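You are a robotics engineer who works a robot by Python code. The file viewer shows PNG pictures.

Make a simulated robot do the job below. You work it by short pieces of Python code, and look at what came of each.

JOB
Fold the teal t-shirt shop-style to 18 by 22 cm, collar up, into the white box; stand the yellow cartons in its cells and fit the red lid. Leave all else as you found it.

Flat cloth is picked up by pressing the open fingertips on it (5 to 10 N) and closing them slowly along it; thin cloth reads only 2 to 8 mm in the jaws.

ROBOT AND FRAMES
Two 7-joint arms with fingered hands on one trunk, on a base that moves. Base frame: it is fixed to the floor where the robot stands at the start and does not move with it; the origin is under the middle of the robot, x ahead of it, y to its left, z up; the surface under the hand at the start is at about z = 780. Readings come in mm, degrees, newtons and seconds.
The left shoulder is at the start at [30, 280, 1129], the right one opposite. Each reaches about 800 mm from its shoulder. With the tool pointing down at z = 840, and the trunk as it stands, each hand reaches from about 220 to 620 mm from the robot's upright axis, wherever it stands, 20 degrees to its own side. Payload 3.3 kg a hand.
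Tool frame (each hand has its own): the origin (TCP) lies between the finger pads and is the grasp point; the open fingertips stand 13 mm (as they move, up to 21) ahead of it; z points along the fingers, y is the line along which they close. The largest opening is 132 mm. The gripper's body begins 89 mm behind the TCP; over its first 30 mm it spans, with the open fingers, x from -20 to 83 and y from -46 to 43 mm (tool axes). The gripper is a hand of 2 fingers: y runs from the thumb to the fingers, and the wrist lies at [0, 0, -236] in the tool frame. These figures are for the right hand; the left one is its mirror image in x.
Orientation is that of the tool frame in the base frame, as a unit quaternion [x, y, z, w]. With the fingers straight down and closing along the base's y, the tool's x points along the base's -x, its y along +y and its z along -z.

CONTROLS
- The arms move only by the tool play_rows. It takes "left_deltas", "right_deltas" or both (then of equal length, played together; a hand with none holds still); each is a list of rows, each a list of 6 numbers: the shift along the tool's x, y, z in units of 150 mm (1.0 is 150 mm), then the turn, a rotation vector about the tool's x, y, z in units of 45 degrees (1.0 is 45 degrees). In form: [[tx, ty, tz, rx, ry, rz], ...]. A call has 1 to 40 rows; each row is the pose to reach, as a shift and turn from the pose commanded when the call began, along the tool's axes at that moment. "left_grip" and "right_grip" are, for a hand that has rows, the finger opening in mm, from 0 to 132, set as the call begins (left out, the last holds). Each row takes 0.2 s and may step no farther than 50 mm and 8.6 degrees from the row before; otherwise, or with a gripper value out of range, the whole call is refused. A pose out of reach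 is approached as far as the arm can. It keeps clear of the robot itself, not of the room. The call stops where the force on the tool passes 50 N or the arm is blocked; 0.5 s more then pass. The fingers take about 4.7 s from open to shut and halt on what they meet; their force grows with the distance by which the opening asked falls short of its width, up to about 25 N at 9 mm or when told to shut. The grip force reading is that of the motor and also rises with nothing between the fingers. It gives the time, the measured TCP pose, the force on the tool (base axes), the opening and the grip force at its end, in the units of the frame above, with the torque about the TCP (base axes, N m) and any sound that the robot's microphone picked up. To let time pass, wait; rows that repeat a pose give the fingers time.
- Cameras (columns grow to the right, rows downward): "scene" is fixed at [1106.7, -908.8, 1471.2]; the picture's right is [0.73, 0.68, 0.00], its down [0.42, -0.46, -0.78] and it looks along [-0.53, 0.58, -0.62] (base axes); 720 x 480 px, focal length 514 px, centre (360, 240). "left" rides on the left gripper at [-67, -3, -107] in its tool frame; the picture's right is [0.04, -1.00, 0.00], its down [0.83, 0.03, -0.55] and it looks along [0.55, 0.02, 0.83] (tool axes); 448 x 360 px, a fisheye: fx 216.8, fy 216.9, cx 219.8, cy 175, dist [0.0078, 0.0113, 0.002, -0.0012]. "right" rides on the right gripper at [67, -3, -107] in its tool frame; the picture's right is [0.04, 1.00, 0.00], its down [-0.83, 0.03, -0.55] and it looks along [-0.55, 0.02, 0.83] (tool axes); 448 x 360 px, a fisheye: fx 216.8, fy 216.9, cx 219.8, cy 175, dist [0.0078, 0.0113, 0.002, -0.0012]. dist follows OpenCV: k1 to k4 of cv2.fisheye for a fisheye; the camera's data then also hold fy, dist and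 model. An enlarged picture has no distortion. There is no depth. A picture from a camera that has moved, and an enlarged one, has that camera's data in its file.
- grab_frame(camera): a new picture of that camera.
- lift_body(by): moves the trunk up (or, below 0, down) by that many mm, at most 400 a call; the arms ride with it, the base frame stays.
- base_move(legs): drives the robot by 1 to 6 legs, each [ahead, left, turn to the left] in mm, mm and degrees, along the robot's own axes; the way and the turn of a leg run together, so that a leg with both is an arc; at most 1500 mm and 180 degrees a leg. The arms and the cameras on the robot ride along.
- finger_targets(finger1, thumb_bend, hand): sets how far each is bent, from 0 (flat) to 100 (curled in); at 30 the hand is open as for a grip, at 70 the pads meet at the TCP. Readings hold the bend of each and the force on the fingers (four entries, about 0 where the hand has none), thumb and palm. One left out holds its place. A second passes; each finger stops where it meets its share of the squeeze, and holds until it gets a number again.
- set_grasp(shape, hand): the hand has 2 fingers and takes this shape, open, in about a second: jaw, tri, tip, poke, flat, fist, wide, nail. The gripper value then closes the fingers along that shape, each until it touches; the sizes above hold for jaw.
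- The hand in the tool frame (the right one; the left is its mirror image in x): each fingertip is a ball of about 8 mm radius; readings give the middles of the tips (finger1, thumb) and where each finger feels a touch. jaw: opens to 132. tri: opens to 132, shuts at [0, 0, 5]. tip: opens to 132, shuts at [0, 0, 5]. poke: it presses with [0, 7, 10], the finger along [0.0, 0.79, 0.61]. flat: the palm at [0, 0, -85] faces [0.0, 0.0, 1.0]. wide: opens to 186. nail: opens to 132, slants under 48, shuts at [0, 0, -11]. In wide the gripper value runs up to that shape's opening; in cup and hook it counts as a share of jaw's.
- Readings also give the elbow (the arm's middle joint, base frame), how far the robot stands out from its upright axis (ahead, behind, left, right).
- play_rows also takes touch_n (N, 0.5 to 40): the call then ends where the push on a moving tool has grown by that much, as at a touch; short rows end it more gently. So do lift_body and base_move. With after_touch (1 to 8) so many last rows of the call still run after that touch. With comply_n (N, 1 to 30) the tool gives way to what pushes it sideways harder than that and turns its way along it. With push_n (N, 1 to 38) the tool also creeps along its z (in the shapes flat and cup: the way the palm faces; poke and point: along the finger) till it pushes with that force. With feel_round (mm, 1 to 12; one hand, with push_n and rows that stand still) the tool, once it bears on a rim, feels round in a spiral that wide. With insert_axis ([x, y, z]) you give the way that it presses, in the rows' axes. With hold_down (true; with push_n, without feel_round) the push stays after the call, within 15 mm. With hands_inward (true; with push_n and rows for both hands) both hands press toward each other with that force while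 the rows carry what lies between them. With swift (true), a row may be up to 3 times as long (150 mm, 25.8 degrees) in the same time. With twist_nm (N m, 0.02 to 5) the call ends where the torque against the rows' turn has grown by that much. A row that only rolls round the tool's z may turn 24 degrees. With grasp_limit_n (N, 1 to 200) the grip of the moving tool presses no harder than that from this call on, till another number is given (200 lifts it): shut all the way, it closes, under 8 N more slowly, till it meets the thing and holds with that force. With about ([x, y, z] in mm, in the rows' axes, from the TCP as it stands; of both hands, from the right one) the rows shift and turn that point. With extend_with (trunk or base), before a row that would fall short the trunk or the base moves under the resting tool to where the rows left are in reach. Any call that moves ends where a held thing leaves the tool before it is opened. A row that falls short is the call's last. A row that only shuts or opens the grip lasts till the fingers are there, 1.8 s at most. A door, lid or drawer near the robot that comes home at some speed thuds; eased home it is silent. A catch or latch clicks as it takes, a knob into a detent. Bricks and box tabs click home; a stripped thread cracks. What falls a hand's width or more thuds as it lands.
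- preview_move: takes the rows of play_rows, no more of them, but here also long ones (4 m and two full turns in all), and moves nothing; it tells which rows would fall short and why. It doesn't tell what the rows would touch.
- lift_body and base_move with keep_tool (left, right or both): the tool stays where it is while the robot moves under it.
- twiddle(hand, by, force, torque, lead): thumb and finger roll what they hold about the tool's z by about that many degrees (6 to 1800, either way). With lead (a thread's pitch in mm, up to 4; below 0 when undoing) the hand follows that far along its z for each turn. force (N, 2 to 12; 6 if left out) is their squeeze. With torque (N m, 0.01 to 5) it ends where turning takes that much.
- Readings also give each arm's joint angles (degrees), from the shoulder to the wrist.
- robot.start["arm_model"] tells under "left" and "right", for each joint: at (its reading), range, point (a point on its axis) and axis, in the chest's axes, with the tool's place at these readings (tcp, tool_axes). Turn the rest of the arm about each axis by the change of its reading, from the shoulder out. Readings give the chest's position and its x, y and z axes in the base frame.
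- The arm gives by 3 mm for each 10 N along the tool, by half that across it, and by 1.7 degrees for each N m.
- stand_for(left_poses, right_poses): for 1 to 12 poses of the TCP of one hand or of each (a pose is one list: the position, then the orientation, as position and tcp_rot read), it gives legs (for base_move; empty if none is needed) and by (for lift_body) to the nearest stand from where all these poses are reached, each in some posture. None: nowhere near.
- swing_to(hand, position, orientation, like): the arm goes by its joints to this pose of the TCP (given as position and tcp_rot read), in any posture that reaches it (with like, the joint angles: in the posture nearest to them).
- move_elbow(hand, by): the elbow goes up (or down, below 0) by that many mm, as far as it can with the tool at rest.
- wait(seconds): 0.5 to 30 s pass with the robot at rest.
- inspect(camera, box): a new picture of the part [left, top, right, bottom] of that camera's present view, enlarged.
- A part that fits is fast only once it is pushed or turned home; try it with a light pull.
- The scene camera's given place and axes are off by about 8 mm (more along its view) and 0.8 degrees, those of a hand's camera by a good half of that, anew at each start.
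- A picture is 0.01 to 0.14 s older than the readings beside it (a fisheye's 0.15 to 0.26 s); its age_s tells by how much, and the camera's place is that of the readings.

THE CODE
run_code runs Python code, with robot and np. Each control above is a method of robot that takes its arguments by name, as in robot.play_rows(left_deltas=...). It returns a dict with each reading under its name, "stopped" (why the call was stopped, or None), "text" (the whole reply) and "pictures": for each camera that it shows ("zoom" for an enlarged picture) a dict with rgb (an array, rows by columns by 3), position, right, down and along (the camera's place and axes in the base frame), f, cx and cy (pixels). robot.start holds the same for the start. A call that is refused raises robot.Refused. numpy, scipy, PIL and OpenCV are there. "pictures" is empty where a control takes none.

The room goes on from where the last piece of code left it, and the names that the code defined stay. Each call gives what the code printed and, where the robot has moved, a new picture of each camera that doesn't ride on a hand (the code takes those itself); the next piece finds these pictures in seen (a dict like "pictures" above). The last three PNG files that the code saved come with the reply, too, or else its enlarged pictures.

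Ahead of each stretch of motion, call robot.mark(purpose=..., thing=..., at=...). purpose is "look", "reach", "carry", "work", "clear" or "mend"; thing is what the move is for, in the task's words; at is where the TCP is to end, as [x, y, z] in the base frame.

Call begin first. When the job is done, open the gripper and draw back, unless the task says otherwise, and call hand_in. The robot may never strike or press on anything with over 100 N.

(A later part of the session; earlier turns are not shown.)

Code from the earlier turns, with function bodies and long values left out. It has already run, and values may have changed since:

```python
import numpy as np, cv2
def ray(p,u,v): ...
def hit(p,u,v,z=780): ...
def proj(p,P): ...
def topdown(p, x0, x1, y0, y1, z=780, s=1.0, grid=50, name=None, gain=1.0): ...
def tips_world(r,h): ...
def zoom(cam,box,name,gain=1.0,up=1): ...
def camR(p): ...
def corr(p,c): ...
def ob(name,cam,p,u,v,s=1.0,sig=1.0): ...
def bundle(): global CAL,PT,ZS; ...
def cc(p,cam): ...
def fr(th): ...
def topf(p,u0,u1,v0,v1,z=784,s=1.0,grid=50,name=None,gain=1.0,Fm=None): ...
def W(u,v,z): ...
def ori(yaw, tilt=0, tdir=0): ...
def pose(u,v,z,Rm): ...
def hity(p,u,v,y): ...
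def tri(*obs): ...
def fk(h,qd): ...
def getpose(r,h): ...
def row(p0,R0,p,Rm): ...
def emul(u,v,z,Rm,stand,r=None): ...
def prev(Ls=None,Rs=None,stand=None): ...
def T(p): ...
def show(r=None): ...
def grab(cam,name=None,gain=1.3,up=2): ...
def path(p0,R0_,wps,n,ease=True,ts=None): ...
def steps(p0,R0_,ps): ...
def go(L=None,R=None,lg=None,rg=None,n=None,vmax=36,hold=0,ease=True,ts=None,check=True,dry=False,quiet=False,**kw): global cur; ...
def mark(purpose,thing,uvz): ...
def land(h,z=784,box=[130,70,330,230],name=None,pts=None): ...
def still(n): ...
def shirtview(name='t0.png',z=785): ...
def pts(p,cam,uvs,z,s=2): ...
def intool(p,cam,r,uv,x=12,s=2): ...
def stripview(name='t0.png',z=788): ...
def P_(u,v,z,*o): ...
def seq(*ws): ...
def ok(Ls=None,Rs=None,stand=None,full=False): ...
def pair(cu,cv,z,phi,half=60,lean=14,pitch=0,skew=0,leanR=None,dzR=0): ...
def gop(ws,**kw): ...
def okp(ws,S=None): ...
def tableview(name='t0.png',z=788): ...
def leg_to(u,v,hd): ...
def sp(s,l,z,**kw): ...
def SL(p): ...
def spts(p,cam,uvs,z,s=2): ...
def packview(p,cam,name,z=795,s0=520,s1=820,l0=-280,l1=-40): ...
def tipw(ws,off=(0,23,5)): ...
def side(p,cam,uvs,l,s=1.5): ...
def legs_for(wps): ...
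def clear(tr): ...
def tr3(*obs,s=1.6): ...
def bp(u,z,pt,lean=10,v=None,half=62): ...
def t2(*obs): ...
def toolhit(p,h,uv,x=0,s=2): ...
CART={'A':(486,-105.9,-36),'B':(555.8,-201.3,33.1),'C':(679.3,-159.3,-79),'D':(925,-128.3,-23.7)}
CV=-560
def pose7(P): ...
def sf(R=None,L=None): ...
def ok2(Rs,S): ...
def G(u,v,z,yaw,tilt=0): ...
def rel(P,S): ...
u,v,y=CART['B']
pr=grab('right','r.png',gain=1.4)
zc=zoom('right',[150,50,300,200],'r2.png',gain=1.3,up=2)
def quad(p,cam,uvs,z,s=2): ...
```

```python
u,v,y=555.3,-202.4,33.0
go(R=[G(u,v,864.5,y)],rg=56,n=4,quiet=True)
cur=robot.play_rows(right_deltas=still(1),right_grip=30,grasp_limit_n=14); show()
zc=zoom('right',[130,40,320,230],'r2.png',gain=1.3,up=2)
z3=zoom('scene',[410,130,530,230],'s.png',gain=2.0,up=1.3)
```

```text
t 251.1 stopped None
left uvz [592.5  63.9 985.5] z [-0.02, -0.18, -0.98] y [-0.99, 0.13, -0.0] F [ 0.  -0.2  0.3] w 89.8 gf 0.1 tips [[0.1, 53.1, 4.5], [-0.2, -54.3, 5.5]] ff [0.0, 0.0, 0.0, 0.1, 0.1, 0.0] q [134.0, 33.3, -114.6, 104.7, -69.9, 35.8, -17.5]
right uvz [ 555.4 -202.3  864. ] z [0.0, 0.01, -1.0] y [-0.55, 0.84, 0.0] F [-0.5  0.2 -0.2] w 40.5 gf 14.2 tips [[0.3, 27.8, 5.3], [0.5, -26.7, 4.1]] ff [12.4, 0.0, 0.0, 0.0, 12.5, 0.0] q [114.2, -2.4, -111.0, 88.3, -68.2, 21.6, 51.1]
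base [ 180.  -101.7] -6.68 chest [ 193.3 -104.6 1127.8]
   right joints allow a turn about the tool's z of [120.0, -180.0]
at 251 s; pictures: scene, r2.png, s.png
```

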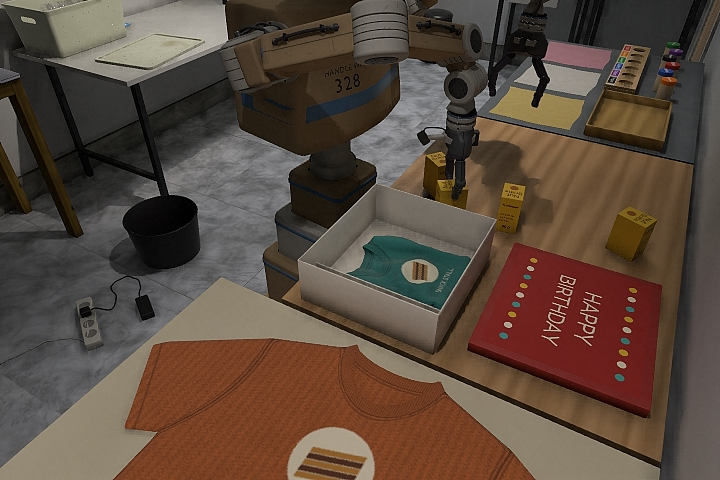

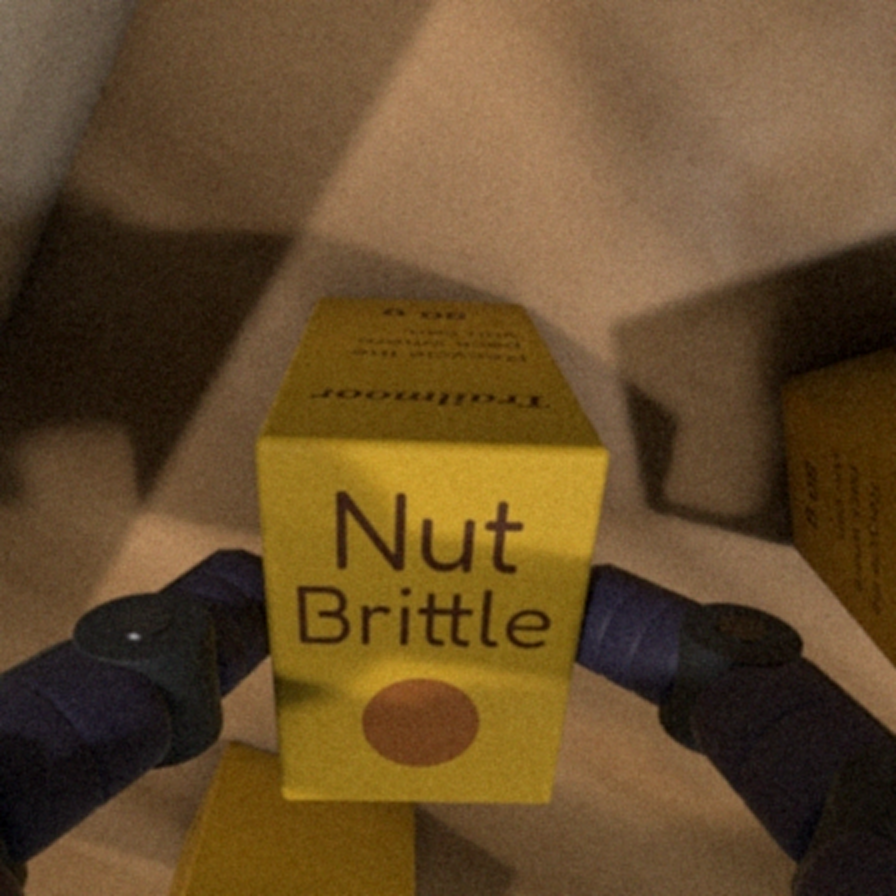

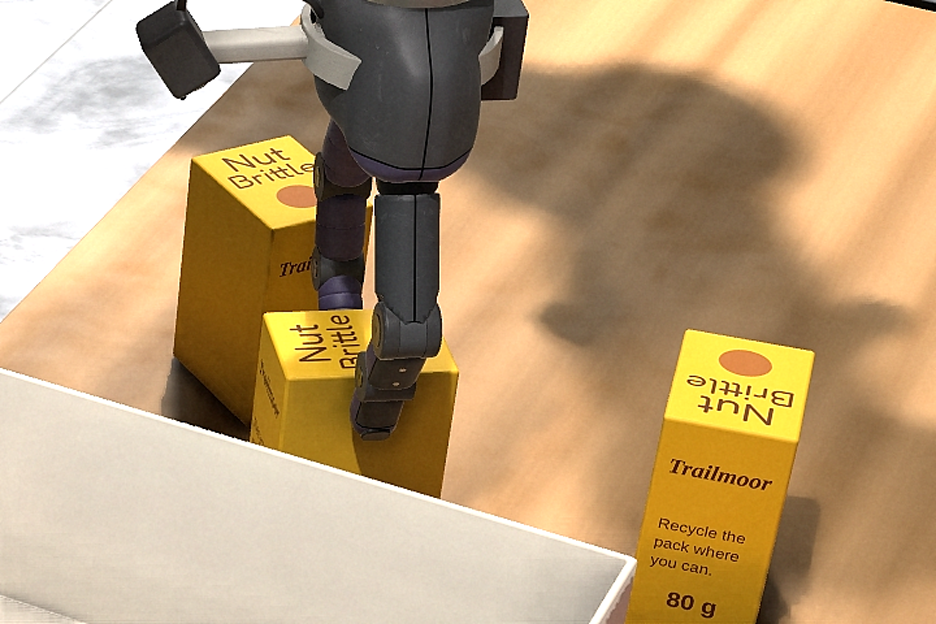

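```python
quad(zc,'right',[(256,438),(610,451),(550,802),(283,800)],869.5,2)
pts(zc,'right',[(318,298),(523,306)],781,2)
zc0=zc
mark('carry','yellow carton',(512.3,CV,891))
go(R=[G(555,-206,925,32),G(549,-245,974,27),G(538,-335,977,17),G(522,-460,952,6),G(512.3,-557,930,0)],vmax=42)
zc=zoom('right',[130,40,320,230],'r2.png',gain=1.3,up=2)
pr=grab('right','r.png',gain=1.5)
```

```text
centre [ 554.9 -201.3] e1 44.4 124.0 e2 61.2 33.3
(318, 298) [ 542.6 -237.4  781. ]
(523, 306) [ 518.5 -200.6  781. ]
rows 15
t 255.2 stopped None
left uvz [592.3  62.3 985.8] z [-0.02, -0.17, -0.98] y [-0.99, 0.13, -0.0] F [0.  0.1 0.2] w 89.8 gf 0.0 tips [[0.1, 53.1, 4.5], [-0.2, -54.3, 5.5]] ff [0.0, 0.1, 0.0, 0.0, 0.0, 0.0] q [133.9, 33.3, -114.7, 104.7, -69.8, 35.8, -17.6]
right uvz [ 512.1 -557.5  930.6] z [0.0, 0.0, -1.0] y [-0.0, 1.0, 0.0] F [-0.5  0.2 -1.2] w 40.4 gf 14.5 tips [[0.3, 27.8, 5.3], [0.5, -26.7, 4.1]] ff [12.7, 0.0, 0.0, 0.0, 12.6, 0.0] q [139.1, 48.7, -136.6, 101.3, -75.7, 26.2, 36.9]
base [ 180.  -101.7] -6.68 chest [ 192.7 -106.6 1128.2]
   right joints allow a turn about the tool's z of [130.0, -210.0]
at 255 s; pictures: scene, r2.png, r.png
```

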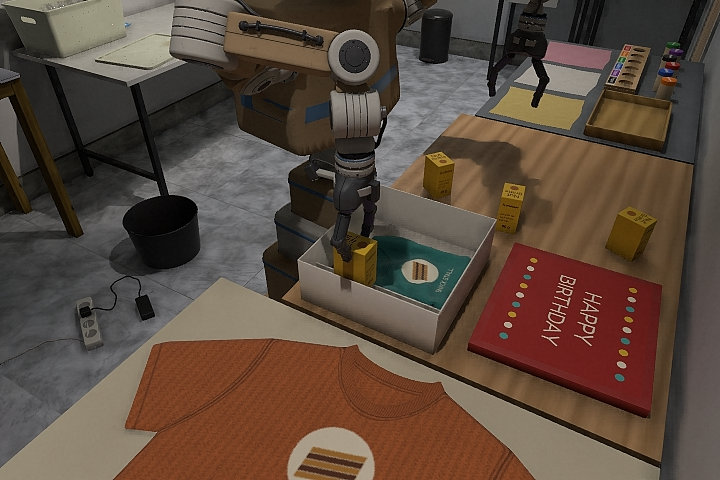

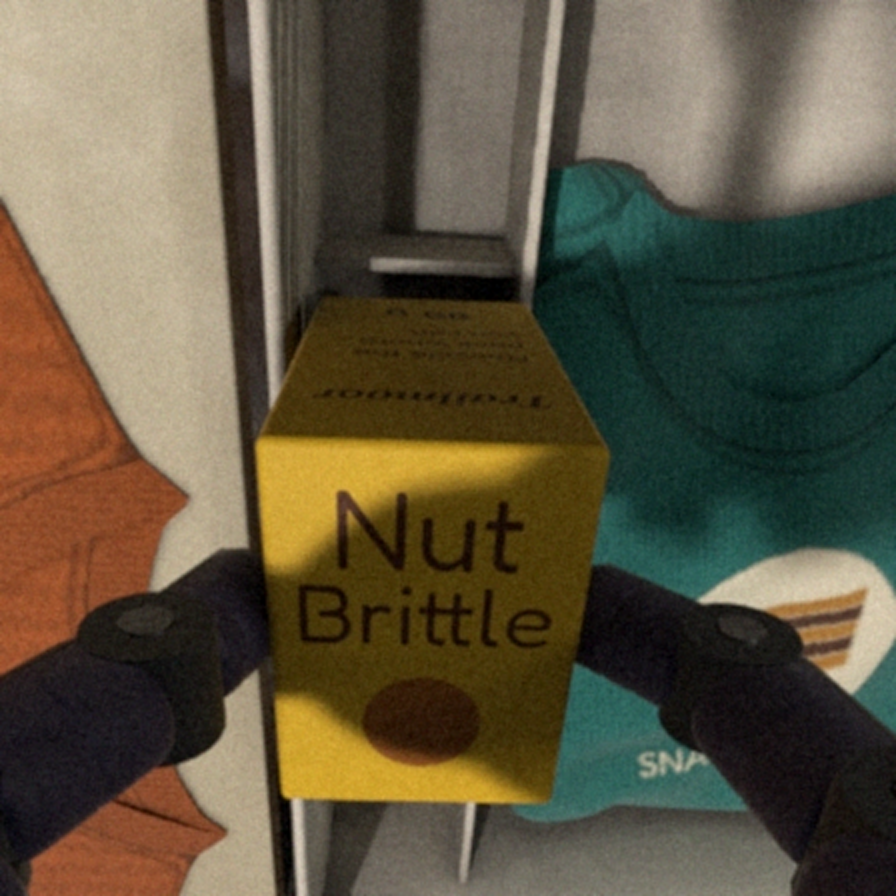

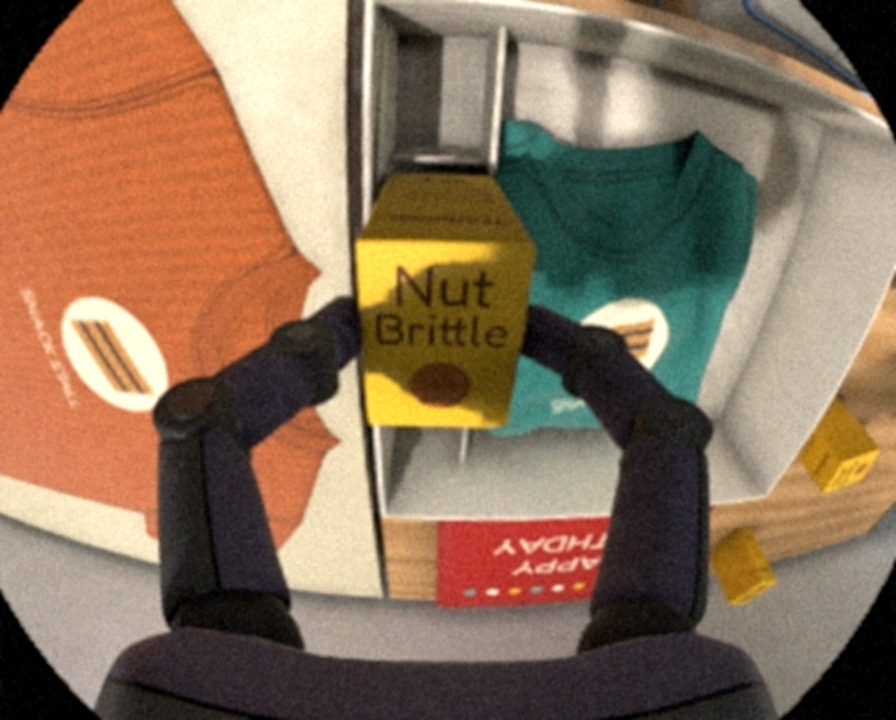

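```python
dz=getpose(cur,'right')[0][2]-864.0
print('carton bottom'); pts(zc,'right',[(320,298),(524,306)],781+dz,2)
quad(zc,'right',[(256,438),(610,451),(550,802),(283,800)],869.5+dz,2)
print('divider top L/R'); pts(zc,'right',[(549,5),(565,5),(520,290),(535,290),(460,870),(470,870)],834,2)
print('wall top out/in'); pts(zc,'right',[(248,5),(268,5),(266,330),(284,330),(295,880),(305,880)],877,2)
print('cross foot'); pts(zc,'right',[(420,233),(505,237)],785.5,2)
for z in (818,822,826): print(z); pts(zc,'right',[(440,258),(440,273)],z,2)
print('div foot'); pts(zc,'right',[(507,237),(527,20)],785.5,2)
print('wall foot'); pts(zc,'right',[(322,20),(322,220)],785.5,2)
```

```text
carton bottom
(320, 298) [ 481.8 -579.6  847.6]
(524, 306) [ 481.7 -535.8  847.6]
centre [ 512.3 -556.4] e1 44.4 90.9 e2 61.0 0.2
divider top L/R
(549, 5) [ 429.5 -535.3  834. ]
(565, 5) [ 429.4 -532.2  834. ]
(520, 290) [ 480.8 -535.4  834. ]
(535, 290) [ 480.7 -532.   834. ]
(460, 870) [ 673.4 -536.2  834. ]
(470, 870) [ 673.2 -532.6  834. ]
wall top out/in
(248, 5) [ 434.9 -586.4  877. ]
(268, 5) [ 434.8 -583.3  877. ]
(266, 330) [ 482.2 -586.6  877. ]
(284, 330) [ 482.1 -583.3  877. ]
(295, 880) [ 631.3 -587.7  877. ]
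(305, 880) [ 631.2 -584.9  877. ]
cross foot
(420, 233) [ 475.8 -558.5  785.5]
(505, 237) [ 475.8 -535.2  785.5]
818
(440, 258) [ 477.2 -553.6  818. ]
(440, 273) [ 480.5 -553.4  818. ]
822
(440, 258) [ 476.6 -553.7  822. ]
(440, 273) [ 479.9 -553.5  822. ]
826
(440, 258) [ 476.1 -553.8  826. ]
(440, 273) [ 479.3 -553.6  826. ]
div foot
(507, 237) [ 475.8 -534.6  785.5]
(527, 20) [ 428.5 -534.5  785.5]
wall foot
(322, 20) [ 430.5 -584.   785.5]
(322, 220) [ 473.7 -585.1  785.5]
at 255 s; pictures: none, as the robot has not moved
```

```python
go(R=[G(511.1,-559.2,920,-0.7),G(511.1,-559.2,891,-0.7)],n=6,touch_n=4)
zc=zoom('right',[130,40,320,230],'r2.png',gain=1.3,up=2)
z3=zoom('scene',[290,215,410,310],'s.png',gain=1.8,up=1.3)
```

```text
rows 6
t 256.7 stopped stopped in row 4 (right hand): the force on the tool changed by as much as was asked; the commanded pose now lies on the row's line, as far along as the tool got
left uvz [592.3  62.3 985.7] z [-0.02, -0.17, -0.98] y [-0.99, 0.13, -0.0] F [-0.   0.2  0.1] w 89.8 gf 0.3 tips [[0.1, 53.1, 4.5], [-0.2, -54.3, 5.5]] ff [0.1, 0.1, 0.0, 0.1, 0.0, 0.0] q [133.9, 33.3, -114.7, 104.6, -69.8, 35.8, -17.6]
right uvz [ 510.8 -558.6  918.1] z [0.0, 0.0, -1.0] y [0.01, 1.0, 0.0] F [-0.2  0.   0.3] w 40.2 gf 13.7 tips [[0.3, 27.8, 5.3], [0.1, -27.8, 3.6]] ff [12.9, 0.0, 0.1, 0.0, 13.0, 0.0] q [137.4, 49.7, -136.5, 101.9, -74.7, 24.4, 37.8]
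base [ 180.  -101.7] -6.68 chest [ 192.7 -106.6 1128.2]
   right joints allow a turn about the tool's z of [130.0, -210.0]
   stopped in row 4 (right hand) the force on the tool changed by as much as was asked; the commanded pose now lies on the row's line, as far along as the tool got
at 257 s; pictures: scene, r2.png, s.png
```

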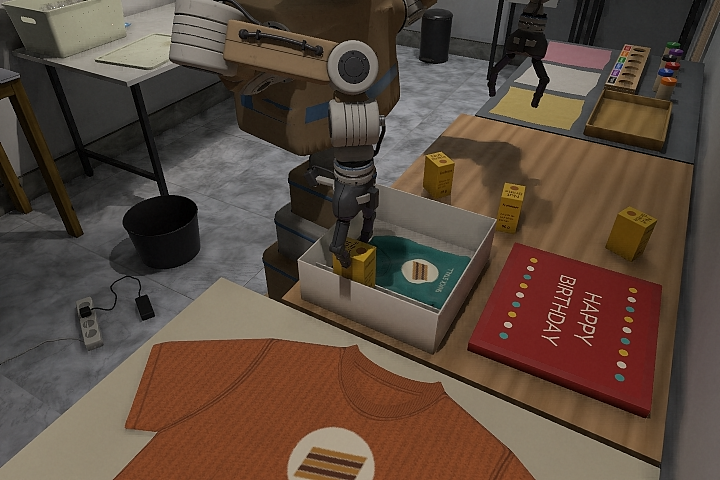

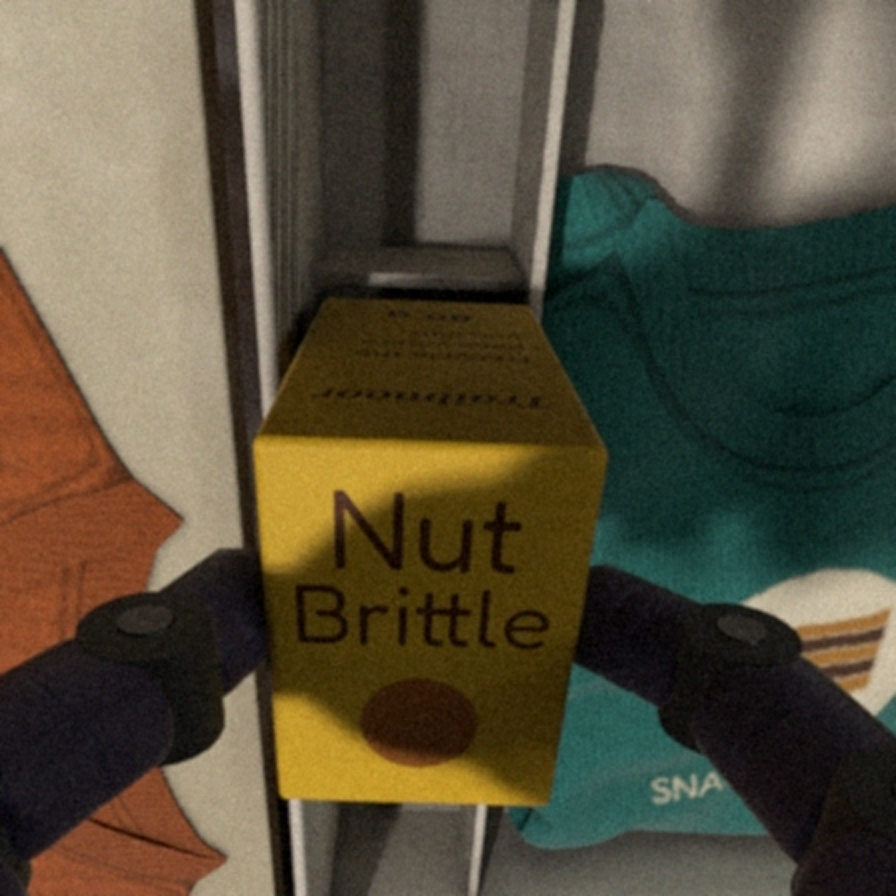

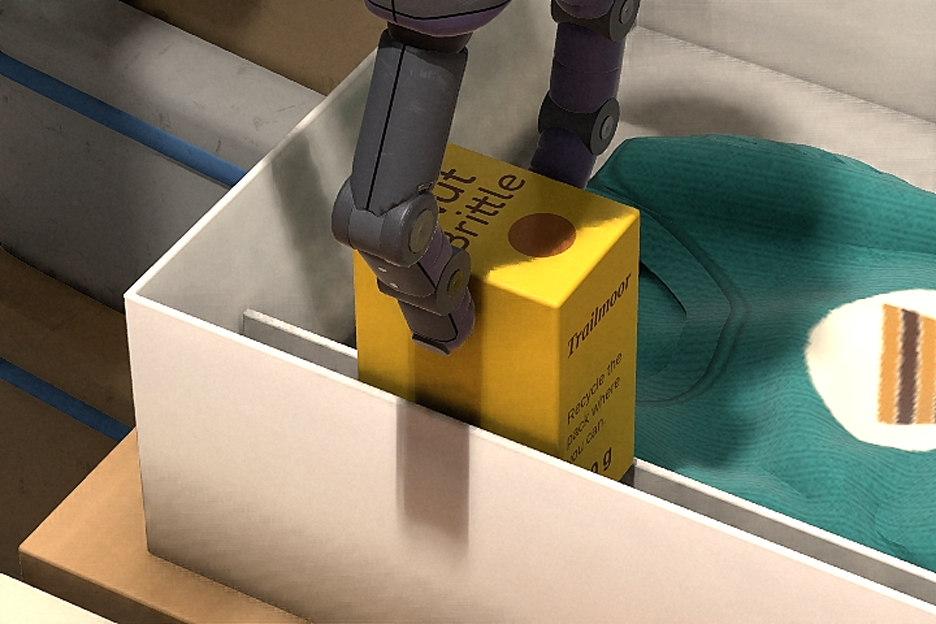

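```python
dz=getpose(cur,'right')[0][2]-864.0
print('carton bottom'); pts(zc,'right',[(328,298),(533,307)],781+dz,2)
quad(zc,'right',[(253,437),(607,451),(549,805),(281,799)],869.5+dz,2)
print('divider top L/R'); pts(zc,'right',[(558,5),(575,5),(529,290),(544,290),(468,880),(479,880)],834,2)
print('wall top out/in'); pts(zc,'right',[(234,5),(255,5),(257,330),(275,330),(294,880),(304,880)],877,2)
print('cross'); pts(zc,'right',[(440,272),(440,288)],827,2)
z5=zoom('right',[190,85,260,125],'r.png',gain=2.5,up=2)
```

```text
carton bottom
(328, 298) [ 480.3 -578.6  835.1]
(533, 307) [ 480.7 -534.5  835.1]
centre [ 511.2 -557.7] e1 44.5 89.7 e2 61.2 -0.2
divider top L/R
(558, 5) [ 429.4 -535.4  834. ]
(575, 5) [ 429.3 -532.3  834. ]
(529, 290) [ 477.6 -535.6  834. ]
(544, 290) [ 477.5 -532.4  834. ]
(468, 880) [ 663.1 -536.8  834. ]
(479, 880) [ 663.  -533.1  834. ]
wall top out/in
(234, 5) [ 434.4 -586.6  877. ]
(255, 5) [ 434.3 -583.7  877. ]
(257, 330) [ 478.  -586.7  877. ]
(275, 330) [ 477.9 -583.7  877. ]
(294, 880) [ 615.3 -587.6  877. ]
(304, 880) [ 615.2 -585.   877. ]
cross
(440, 272) [ 475.7 -554.6  827. ]
(440, 288) [ 479.  -554.5  827. ]
at 257 s; pictures: r.png
```

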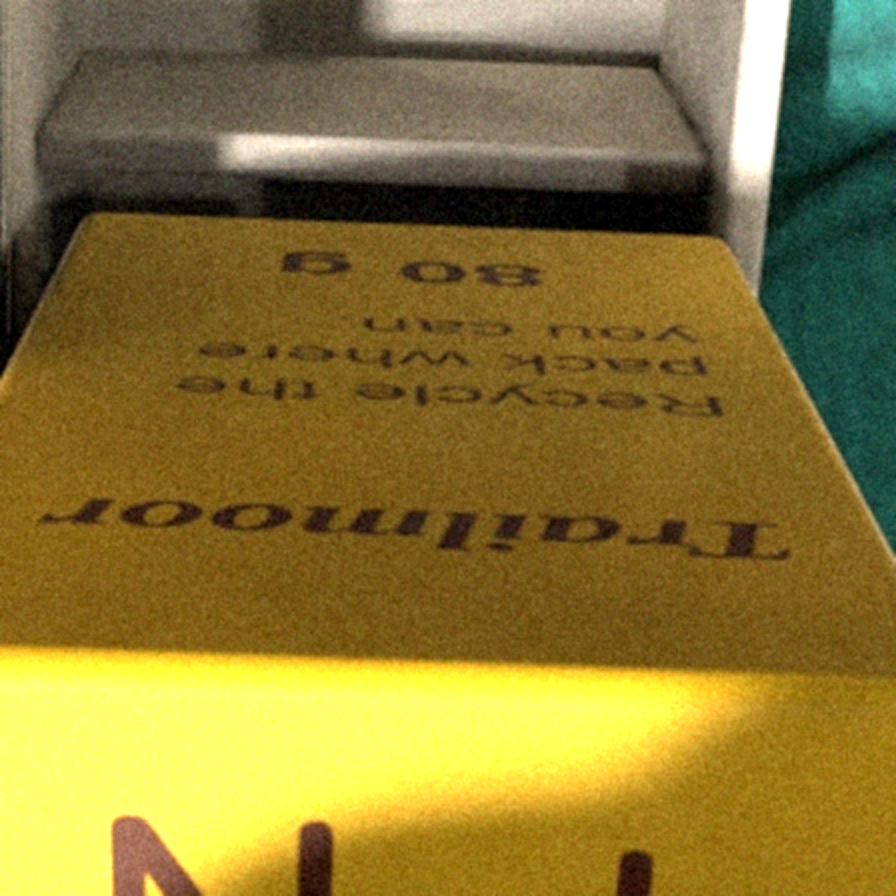

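```python
go(R=[G(511.0,-561.2,919.5,-0.7)],n=2,quiet=True)
go(R=[G(511.0,-561.0,891,-0.7)],n=5,touch_n=4)
zc=zoom('right',[130,40,320,230],'r2.png',gain=1.3,up=2)
z3=zoom('scene',[290,215,410,310],'s.png',gain=1.8,up=1.3)
```

```text
rows 5
t 258.9 stopped None
left uvz [592.3  62.2 985.8] z [-0.02, -0.17, -0.98] y [-0.99, 0.13, -0.0] F [-0.1  0.1  0.1] w 89.8 gf 0.2 tips [[0.1, 53.1, 4.5], [-0.2, -54.3, 5.5]] ff [0.1, 0.0, 0.0, 0.0, 0.0, 0.0] q [133.9, 33.3, -114.7, 104.7, -69.8, 35.8, -17.6]
right uvz [ 511.  -561.7  890.8] z [0.0, -0.0, -1.0] y [0.02, 1.0, -0.0] F [-0.7  0.4 -1.1] w 40.2 gf 13.9 tips [[0.3, 27.8, 5.3], [0.1, -27.8, 3.6]] ff [12.8, 0.1, 0.0, 0.1, 12.8, 0.0] q [133.5, 50.9, -136.5, 102.6, -72.1, 20.6, 39.0]
base [ 180.  -101.7] -6.68 chest [ 192.6 -106.7 1128.2]
   right joints allow a turn about the tool's z of [130.0, -210.0]
at 259 s; pictures: scene, r2.png, s.png
```

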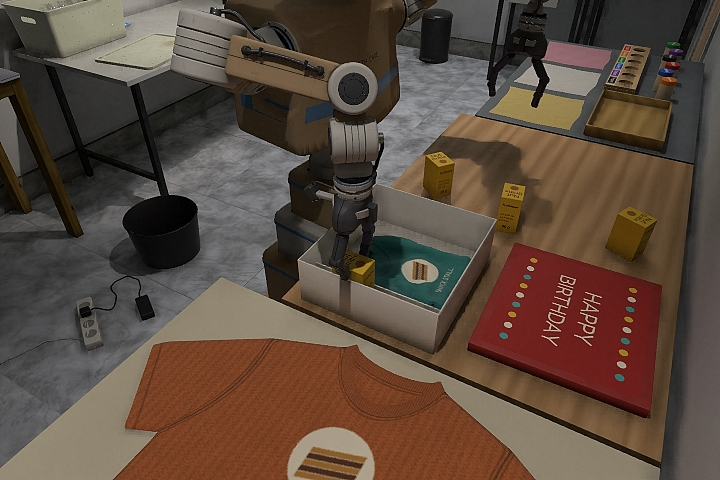

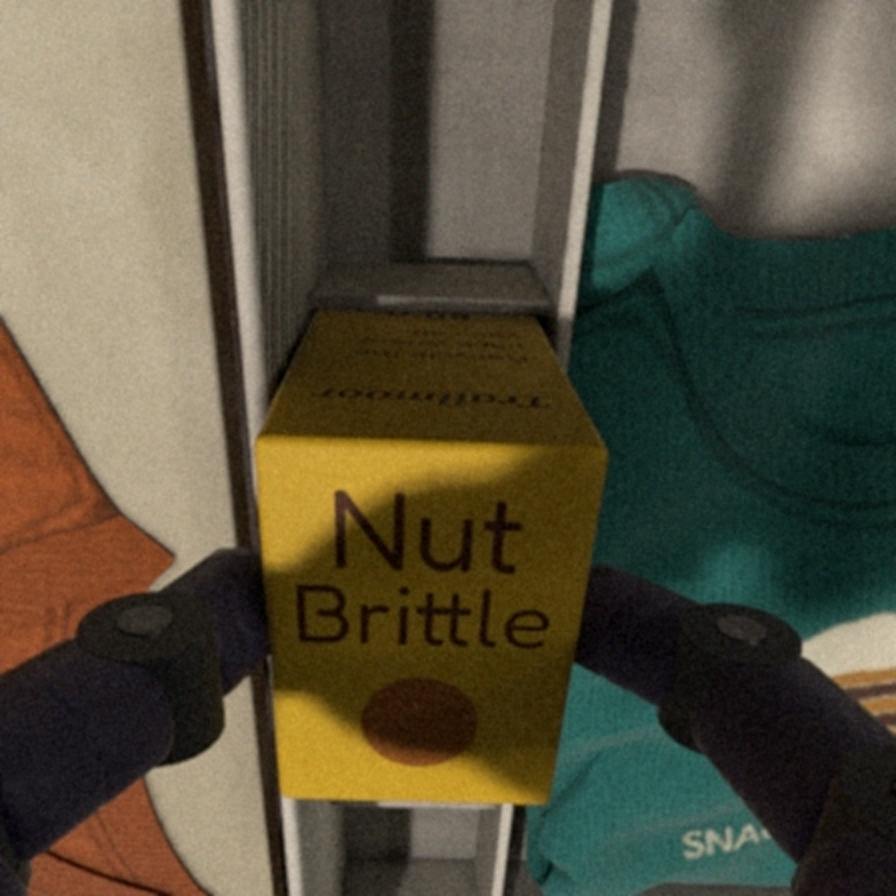

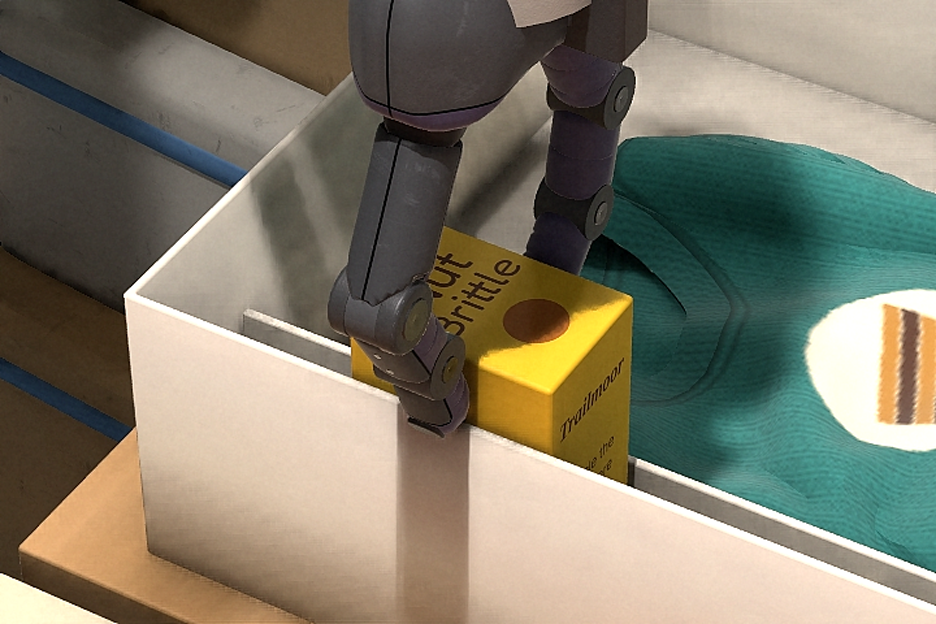

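```python
def GB(u,v,zb,yaw,tilt=0):
    Rm=ori(yaw,tilt,yaw); p=T(W(u,v,zb)-Rm@np.array([0,0,5.])); return (p[0],p[1],p[2],Rm)
mark('clear','yellow carton',(511,-555,925))
cur=robot.play_rows(right_deltas=still(1),right_grip=58); print(cur['text'].split('\n')[-3:]); print([l for l in cur['text'].split('\n') if 'sound' in l])
zc=zoom('right',[130,40,320,230],'r2.png',gain=1.3,up=2)
z3=zoom('scene',[290,215,410,310],'s.png',gain=1.8,up=1.3)
for ti in (-12,-18):
    print(ti,ok(Rs=[GB(486.9,-107.3,903,-37,ti),GB(486.9,-107.3,859.5,-37,ti),GB(484,-150,930,-33,ti),GB(478,-250,970,-25,ti),GB(455,-470,970,-7,ti),GB(445,-558,962,-0.5,ti),GB(444.4,-560,886,-0.5,ti)]))
```

```text
['stands out: [470.0, 310.0, 490.0, 570.0]', 'chest position: [212.6, -57.3, 1128.3]', 'chest axes: [[0.9911, 0.1225, -0.0515], [-0.1226, 0.9925, 0.0007], [0.0512, 0.0057, 0.9987]]']
[]
-12 ok
-18 right hand would fall short: row 6 (row 6: joint 3, 5 at its end (1 is at the shoulder); short by 10.0 mm and 1.0
at 260 s; pictures: scene, r2.png, s.png
```

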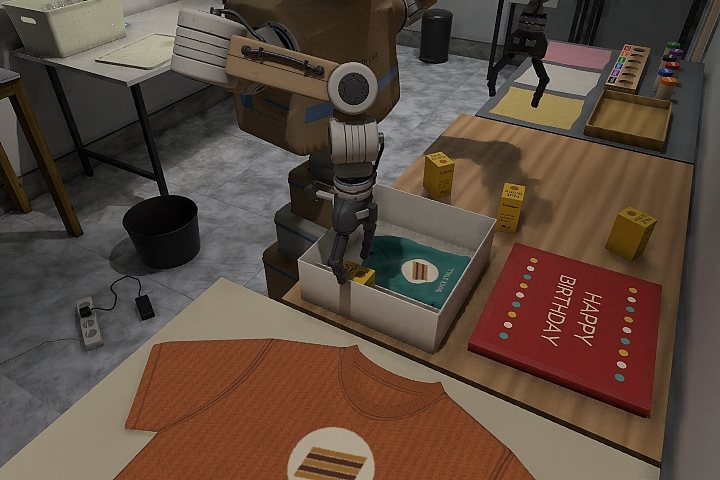

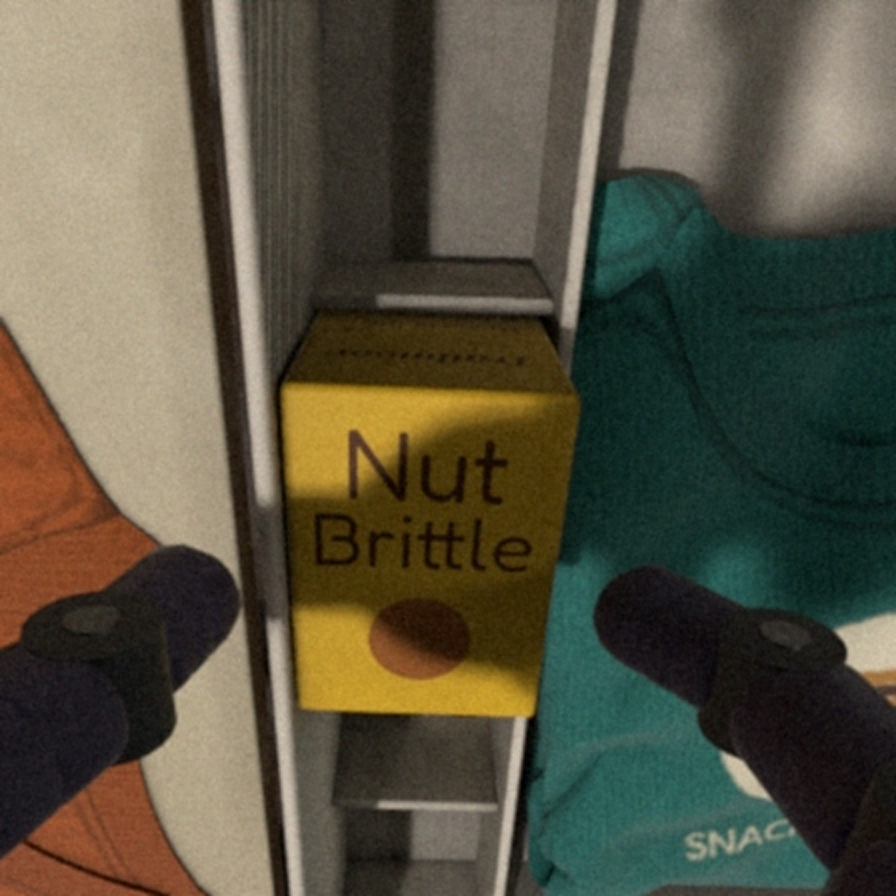

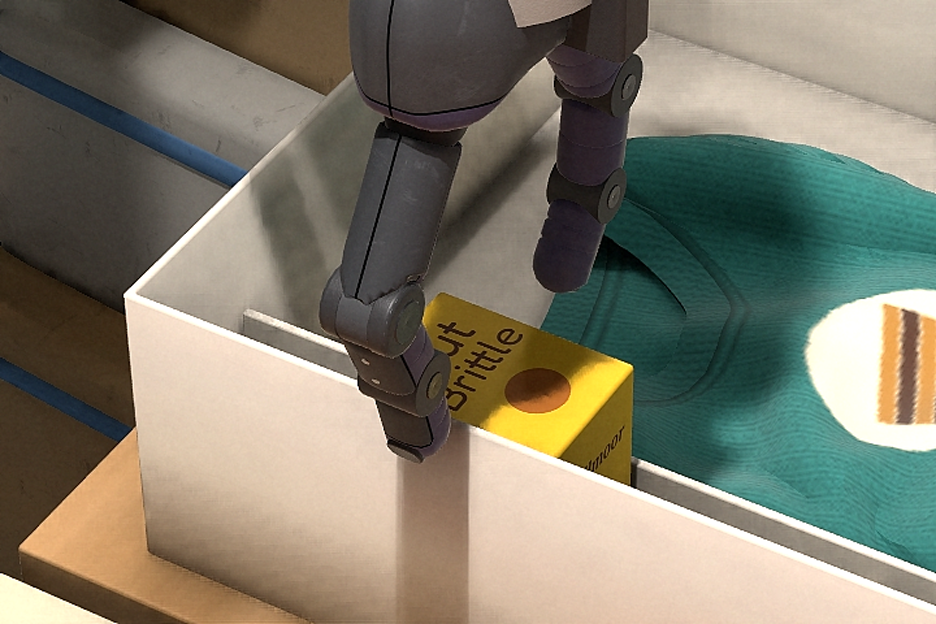

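```python
quad(zc,'right',[(280,382),(580,394),(533,716),(299,709)],874,2)
print('cross 3 top'); pts(zc,'right',[(430,802),(430,809)],827,2)
mark('reach','yellow carton',(486.9,-107.3,864))
go(R=[G(510,-545,918,-2,-1),G(500,-330,925,-20,-7),GB(488,-140,912,-35,-12),GB(486.9,-107.3,900,-37,-12)],rg=64,vmax=46)
zc=zoom('right',[130,40,320,230],'r2.png',gain=1.3,up=2)
```

```text
centre [ 510.8 -560.5] e1 44.3 89.3 e2 60.7 -0.8
cross 3 top
(430, 802) [ 609.3 -556.1  827. ]
(430, 809) [ 612. -556.  827.]
rows 15
t 264.0 stopped None
left uvz [592.5  63.9 985.4] z [-0.02, -0.18, -0.98] y [-0.99, 0.13, -0.0] F [0.  0.  0.3] w 89.8 gf 0.0 tips [[0.1, 53.1, 4.5], [-0.2, -54.3, 5.5]] ff [0.0, 0.0, 0.1, 0.1, 0.1, 0.1] q [133.9, 33.2, -114.6, 104.7, -69.8, 35.8, -17.5]
right uvz [ 484.9 -108.3  903.2] z [-0.17, 0.12, -0.98] y [0.59, 0.8, -0.0] F [-0.4  0.1  0. ] w 63.4 gf 0.0 tips [[0.4, 40.3, 5.0], [0.3, -40.3, 5.1]] ff [0.0, 0.1, 0.0, 0.0, 0.1, 0.0] q [116.6, -10.3, -102.6, 85.8, -66.4, 33.7, 130.4]
base [ 180.  -101.7] -6.68 chest [ 193.1 -104.4 1128.3]
   right joints allow a turn about the tool's z of [50.0, -100.0]
at 264 s; pictures: scene, r2.png
```

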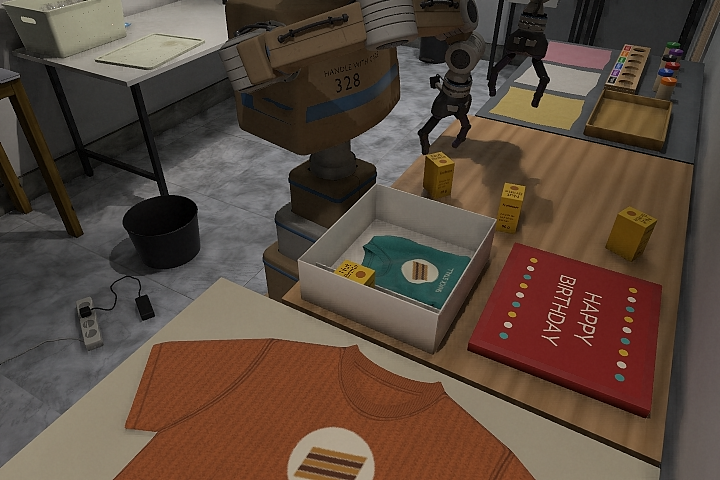

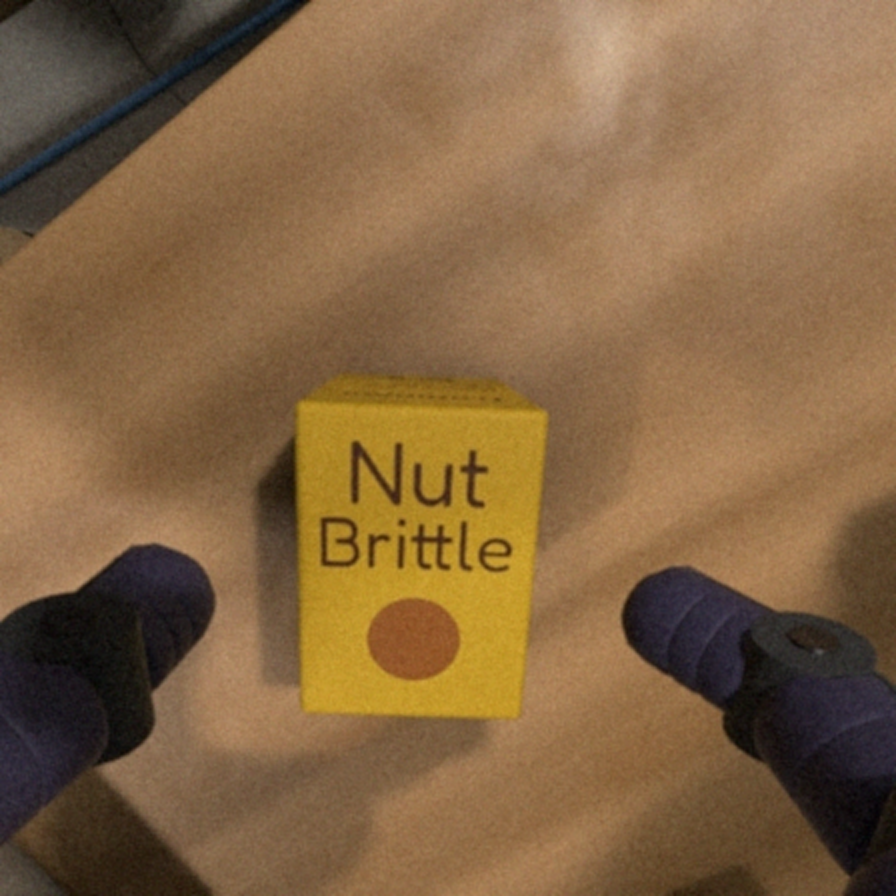

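```python
quad(zc,'right',[(296,401),(548,410),(521,718),(303,713)],869.5,2)
pts(zc,'right',[(338,374),(500,380)],781,2)
print(T(zc['position']), GB(486.9,-107.3,900,-37,-12)[:3])
r_=robot.grab_frame(camera='right'); print([ (k,r_[k]) for k in r_ if 'position' in k])
```

```text
centre [ 486.1 -108.9] e1 44.4 54.0 e2 60.7 -36.1
(338, 374) [ 448.5 -109.6  781. ]
(500, 380) [474.9 -73.6 781. ]
[ 448.7  -84.3 1021.3] (np.float64(487.7302282962052), np.float64(-107.92562189511536), np.float64(904.8907380036691))
[]
at 264 s; pictures: none, as the robot has not moved
```

```python
go(R=[GB(486.1,-108.9,859.5,-36.0,-12)],rg=56,n=4,quiet=True)
cur=robot.play_rows(right_deltas=still(1),right_grip=30,grasp_limit_n=14); show()
zc=zoom('right',[130,40,320,230],'r2.png',gain=1.3,up=2)
print([T(t).round(1) for t in tips_world(cur,'right')])
```

```text
t 266.2 stopped None
left uvz [592.5  63.9 985.4] z [-0.02, -0.18, -0.98] y [-0.99, 0.13, -0.0] F [0.  0.2 0.2] w 89.8 gf 0.0 tips [[0.1, 53.1, 4.5], [-0.2, -54.3, 5.5]] ff [0.1, 0.1, 0.0, 0.1, 0.0, 0.0] q [133.9, 33.2, -114.6, 104.7, -69.8, 35.8, -17.5]
right uvz [ 487.  -109.2  863.5] z [-0.17, 0.13, -0.98] y [0.59, 0.8, 0.0] F [-0.5  0.1 -0.1] w 41.2 gf 14.7 tips [[-0.2, 28.3, 5.1], [0.4, -28.4, 4.1]] ff [12.0, 0.0, 0.0, 0.1, 12.0, 0.0] q [111.1, -10.3, -105.3, 86.0, -64.1, 28.4, 129.9]
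base [ 180.  -101.7] -6.68 chest [ 193.2 -104.3 1128.3]
   right joints allow a turn about the tool's z of [50.0, -100.0]
[array([503.1, -85.9, 858.6]), array([ 469.2, -131.3,  859.4])]
at 266 s; pictures: scene, r2.png
```

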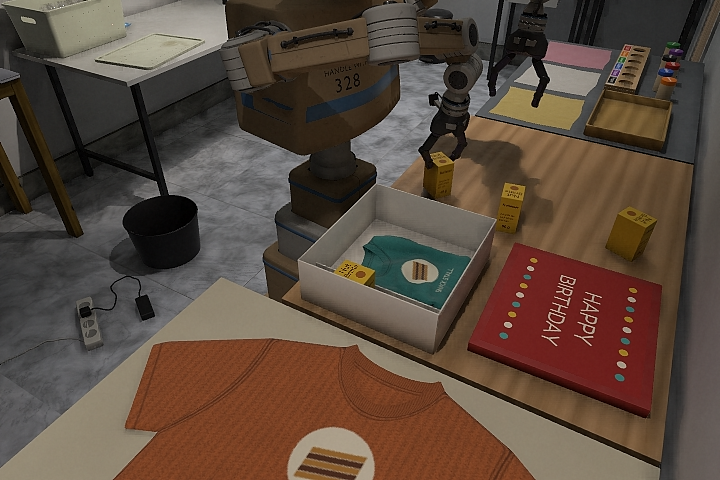

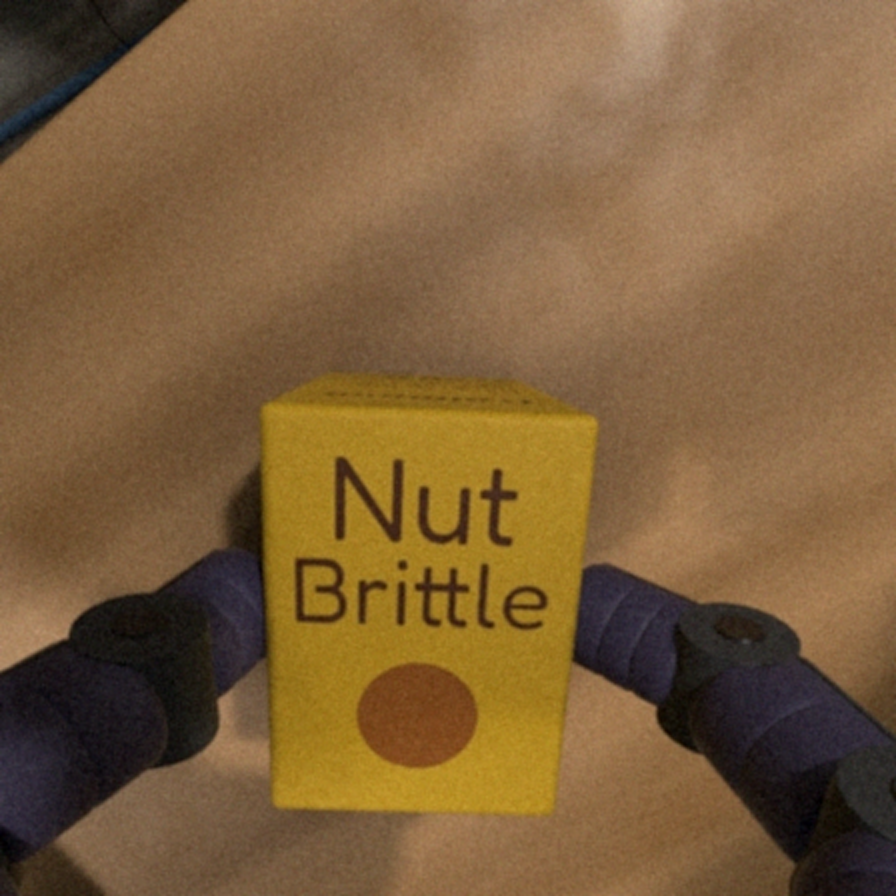

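```python
quad(zc,'right',[(261,403),(598,417),(554,814),(274,806)],869.5,2); pts(zc,'right',[(334,372),(515,380)],781,2)
zg=getpose(cur,'right')[0][2]
mark('carry','yellow carton',(445,-560,891))
go(R=[GB(486,-118,905,-35,-12),GB(482,-195,958,-29,-12),GB(475,-275,970,-22,-12),GB(457,-450,968,-8,-12),GB(444.4,-559.5,961,-0.6,-12)],vmax=44)
zc=zoom('right',[130,40,320,230],'r2.png',gain=1.3,up=2)
z3=zoom('scene',[270,185,420,310],'s.png',gain=1.8,up=1.3)
```

```text
centre [ 486.1 -107.7] e1 44.1 53.4 e2 60.7 -36.3
(334, 372) [ 450.  -106.1  781. ]
(515, 380) [474.9 -72.6 781. ]
rows 16
t 270.5 stopped None
left uvz [592.4  62.4 985.8] z [-0.02, -0.17, -0.98] y [-0.99, 0.13, -0.0] F [0.1 0.2 0.1] w 89.8 gf 0.0 tips [[0.1, 53.1, 4.5], [-0.2, -54.3, 5.5]] ff [0.0, 0.0, 0.0, 0.0, 0.1, 0.0] q [134.0, 33.2, -114.7, 104.6, -69.9, 35.8, -17.6]
right uvz [ 447.1 -559.   967.5] z [-0.21, -0.0, -0.98] y [0.01, 1.0, -0.01] F [-0.7  0.3 -1.1] w 40.0 gf 14.1 tips [[-0.2, 28.3, 5.1], [-0.5, -26.9, 3.5]] ff [12.8, 0.0, 0.1, 0.1, 12.6, 0.0] q [149.0, 42.3, -147.4, 103.0, -81.2, 41.0, 32.6]
base [ 180.  -101.7] -6.68 chest [ 192.6 -106.5 1127.7]
   right joints allow a turn about the tool's z of [140.0, -200.0]
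at 271 s; pictures: scene, r2.png, s.png
```

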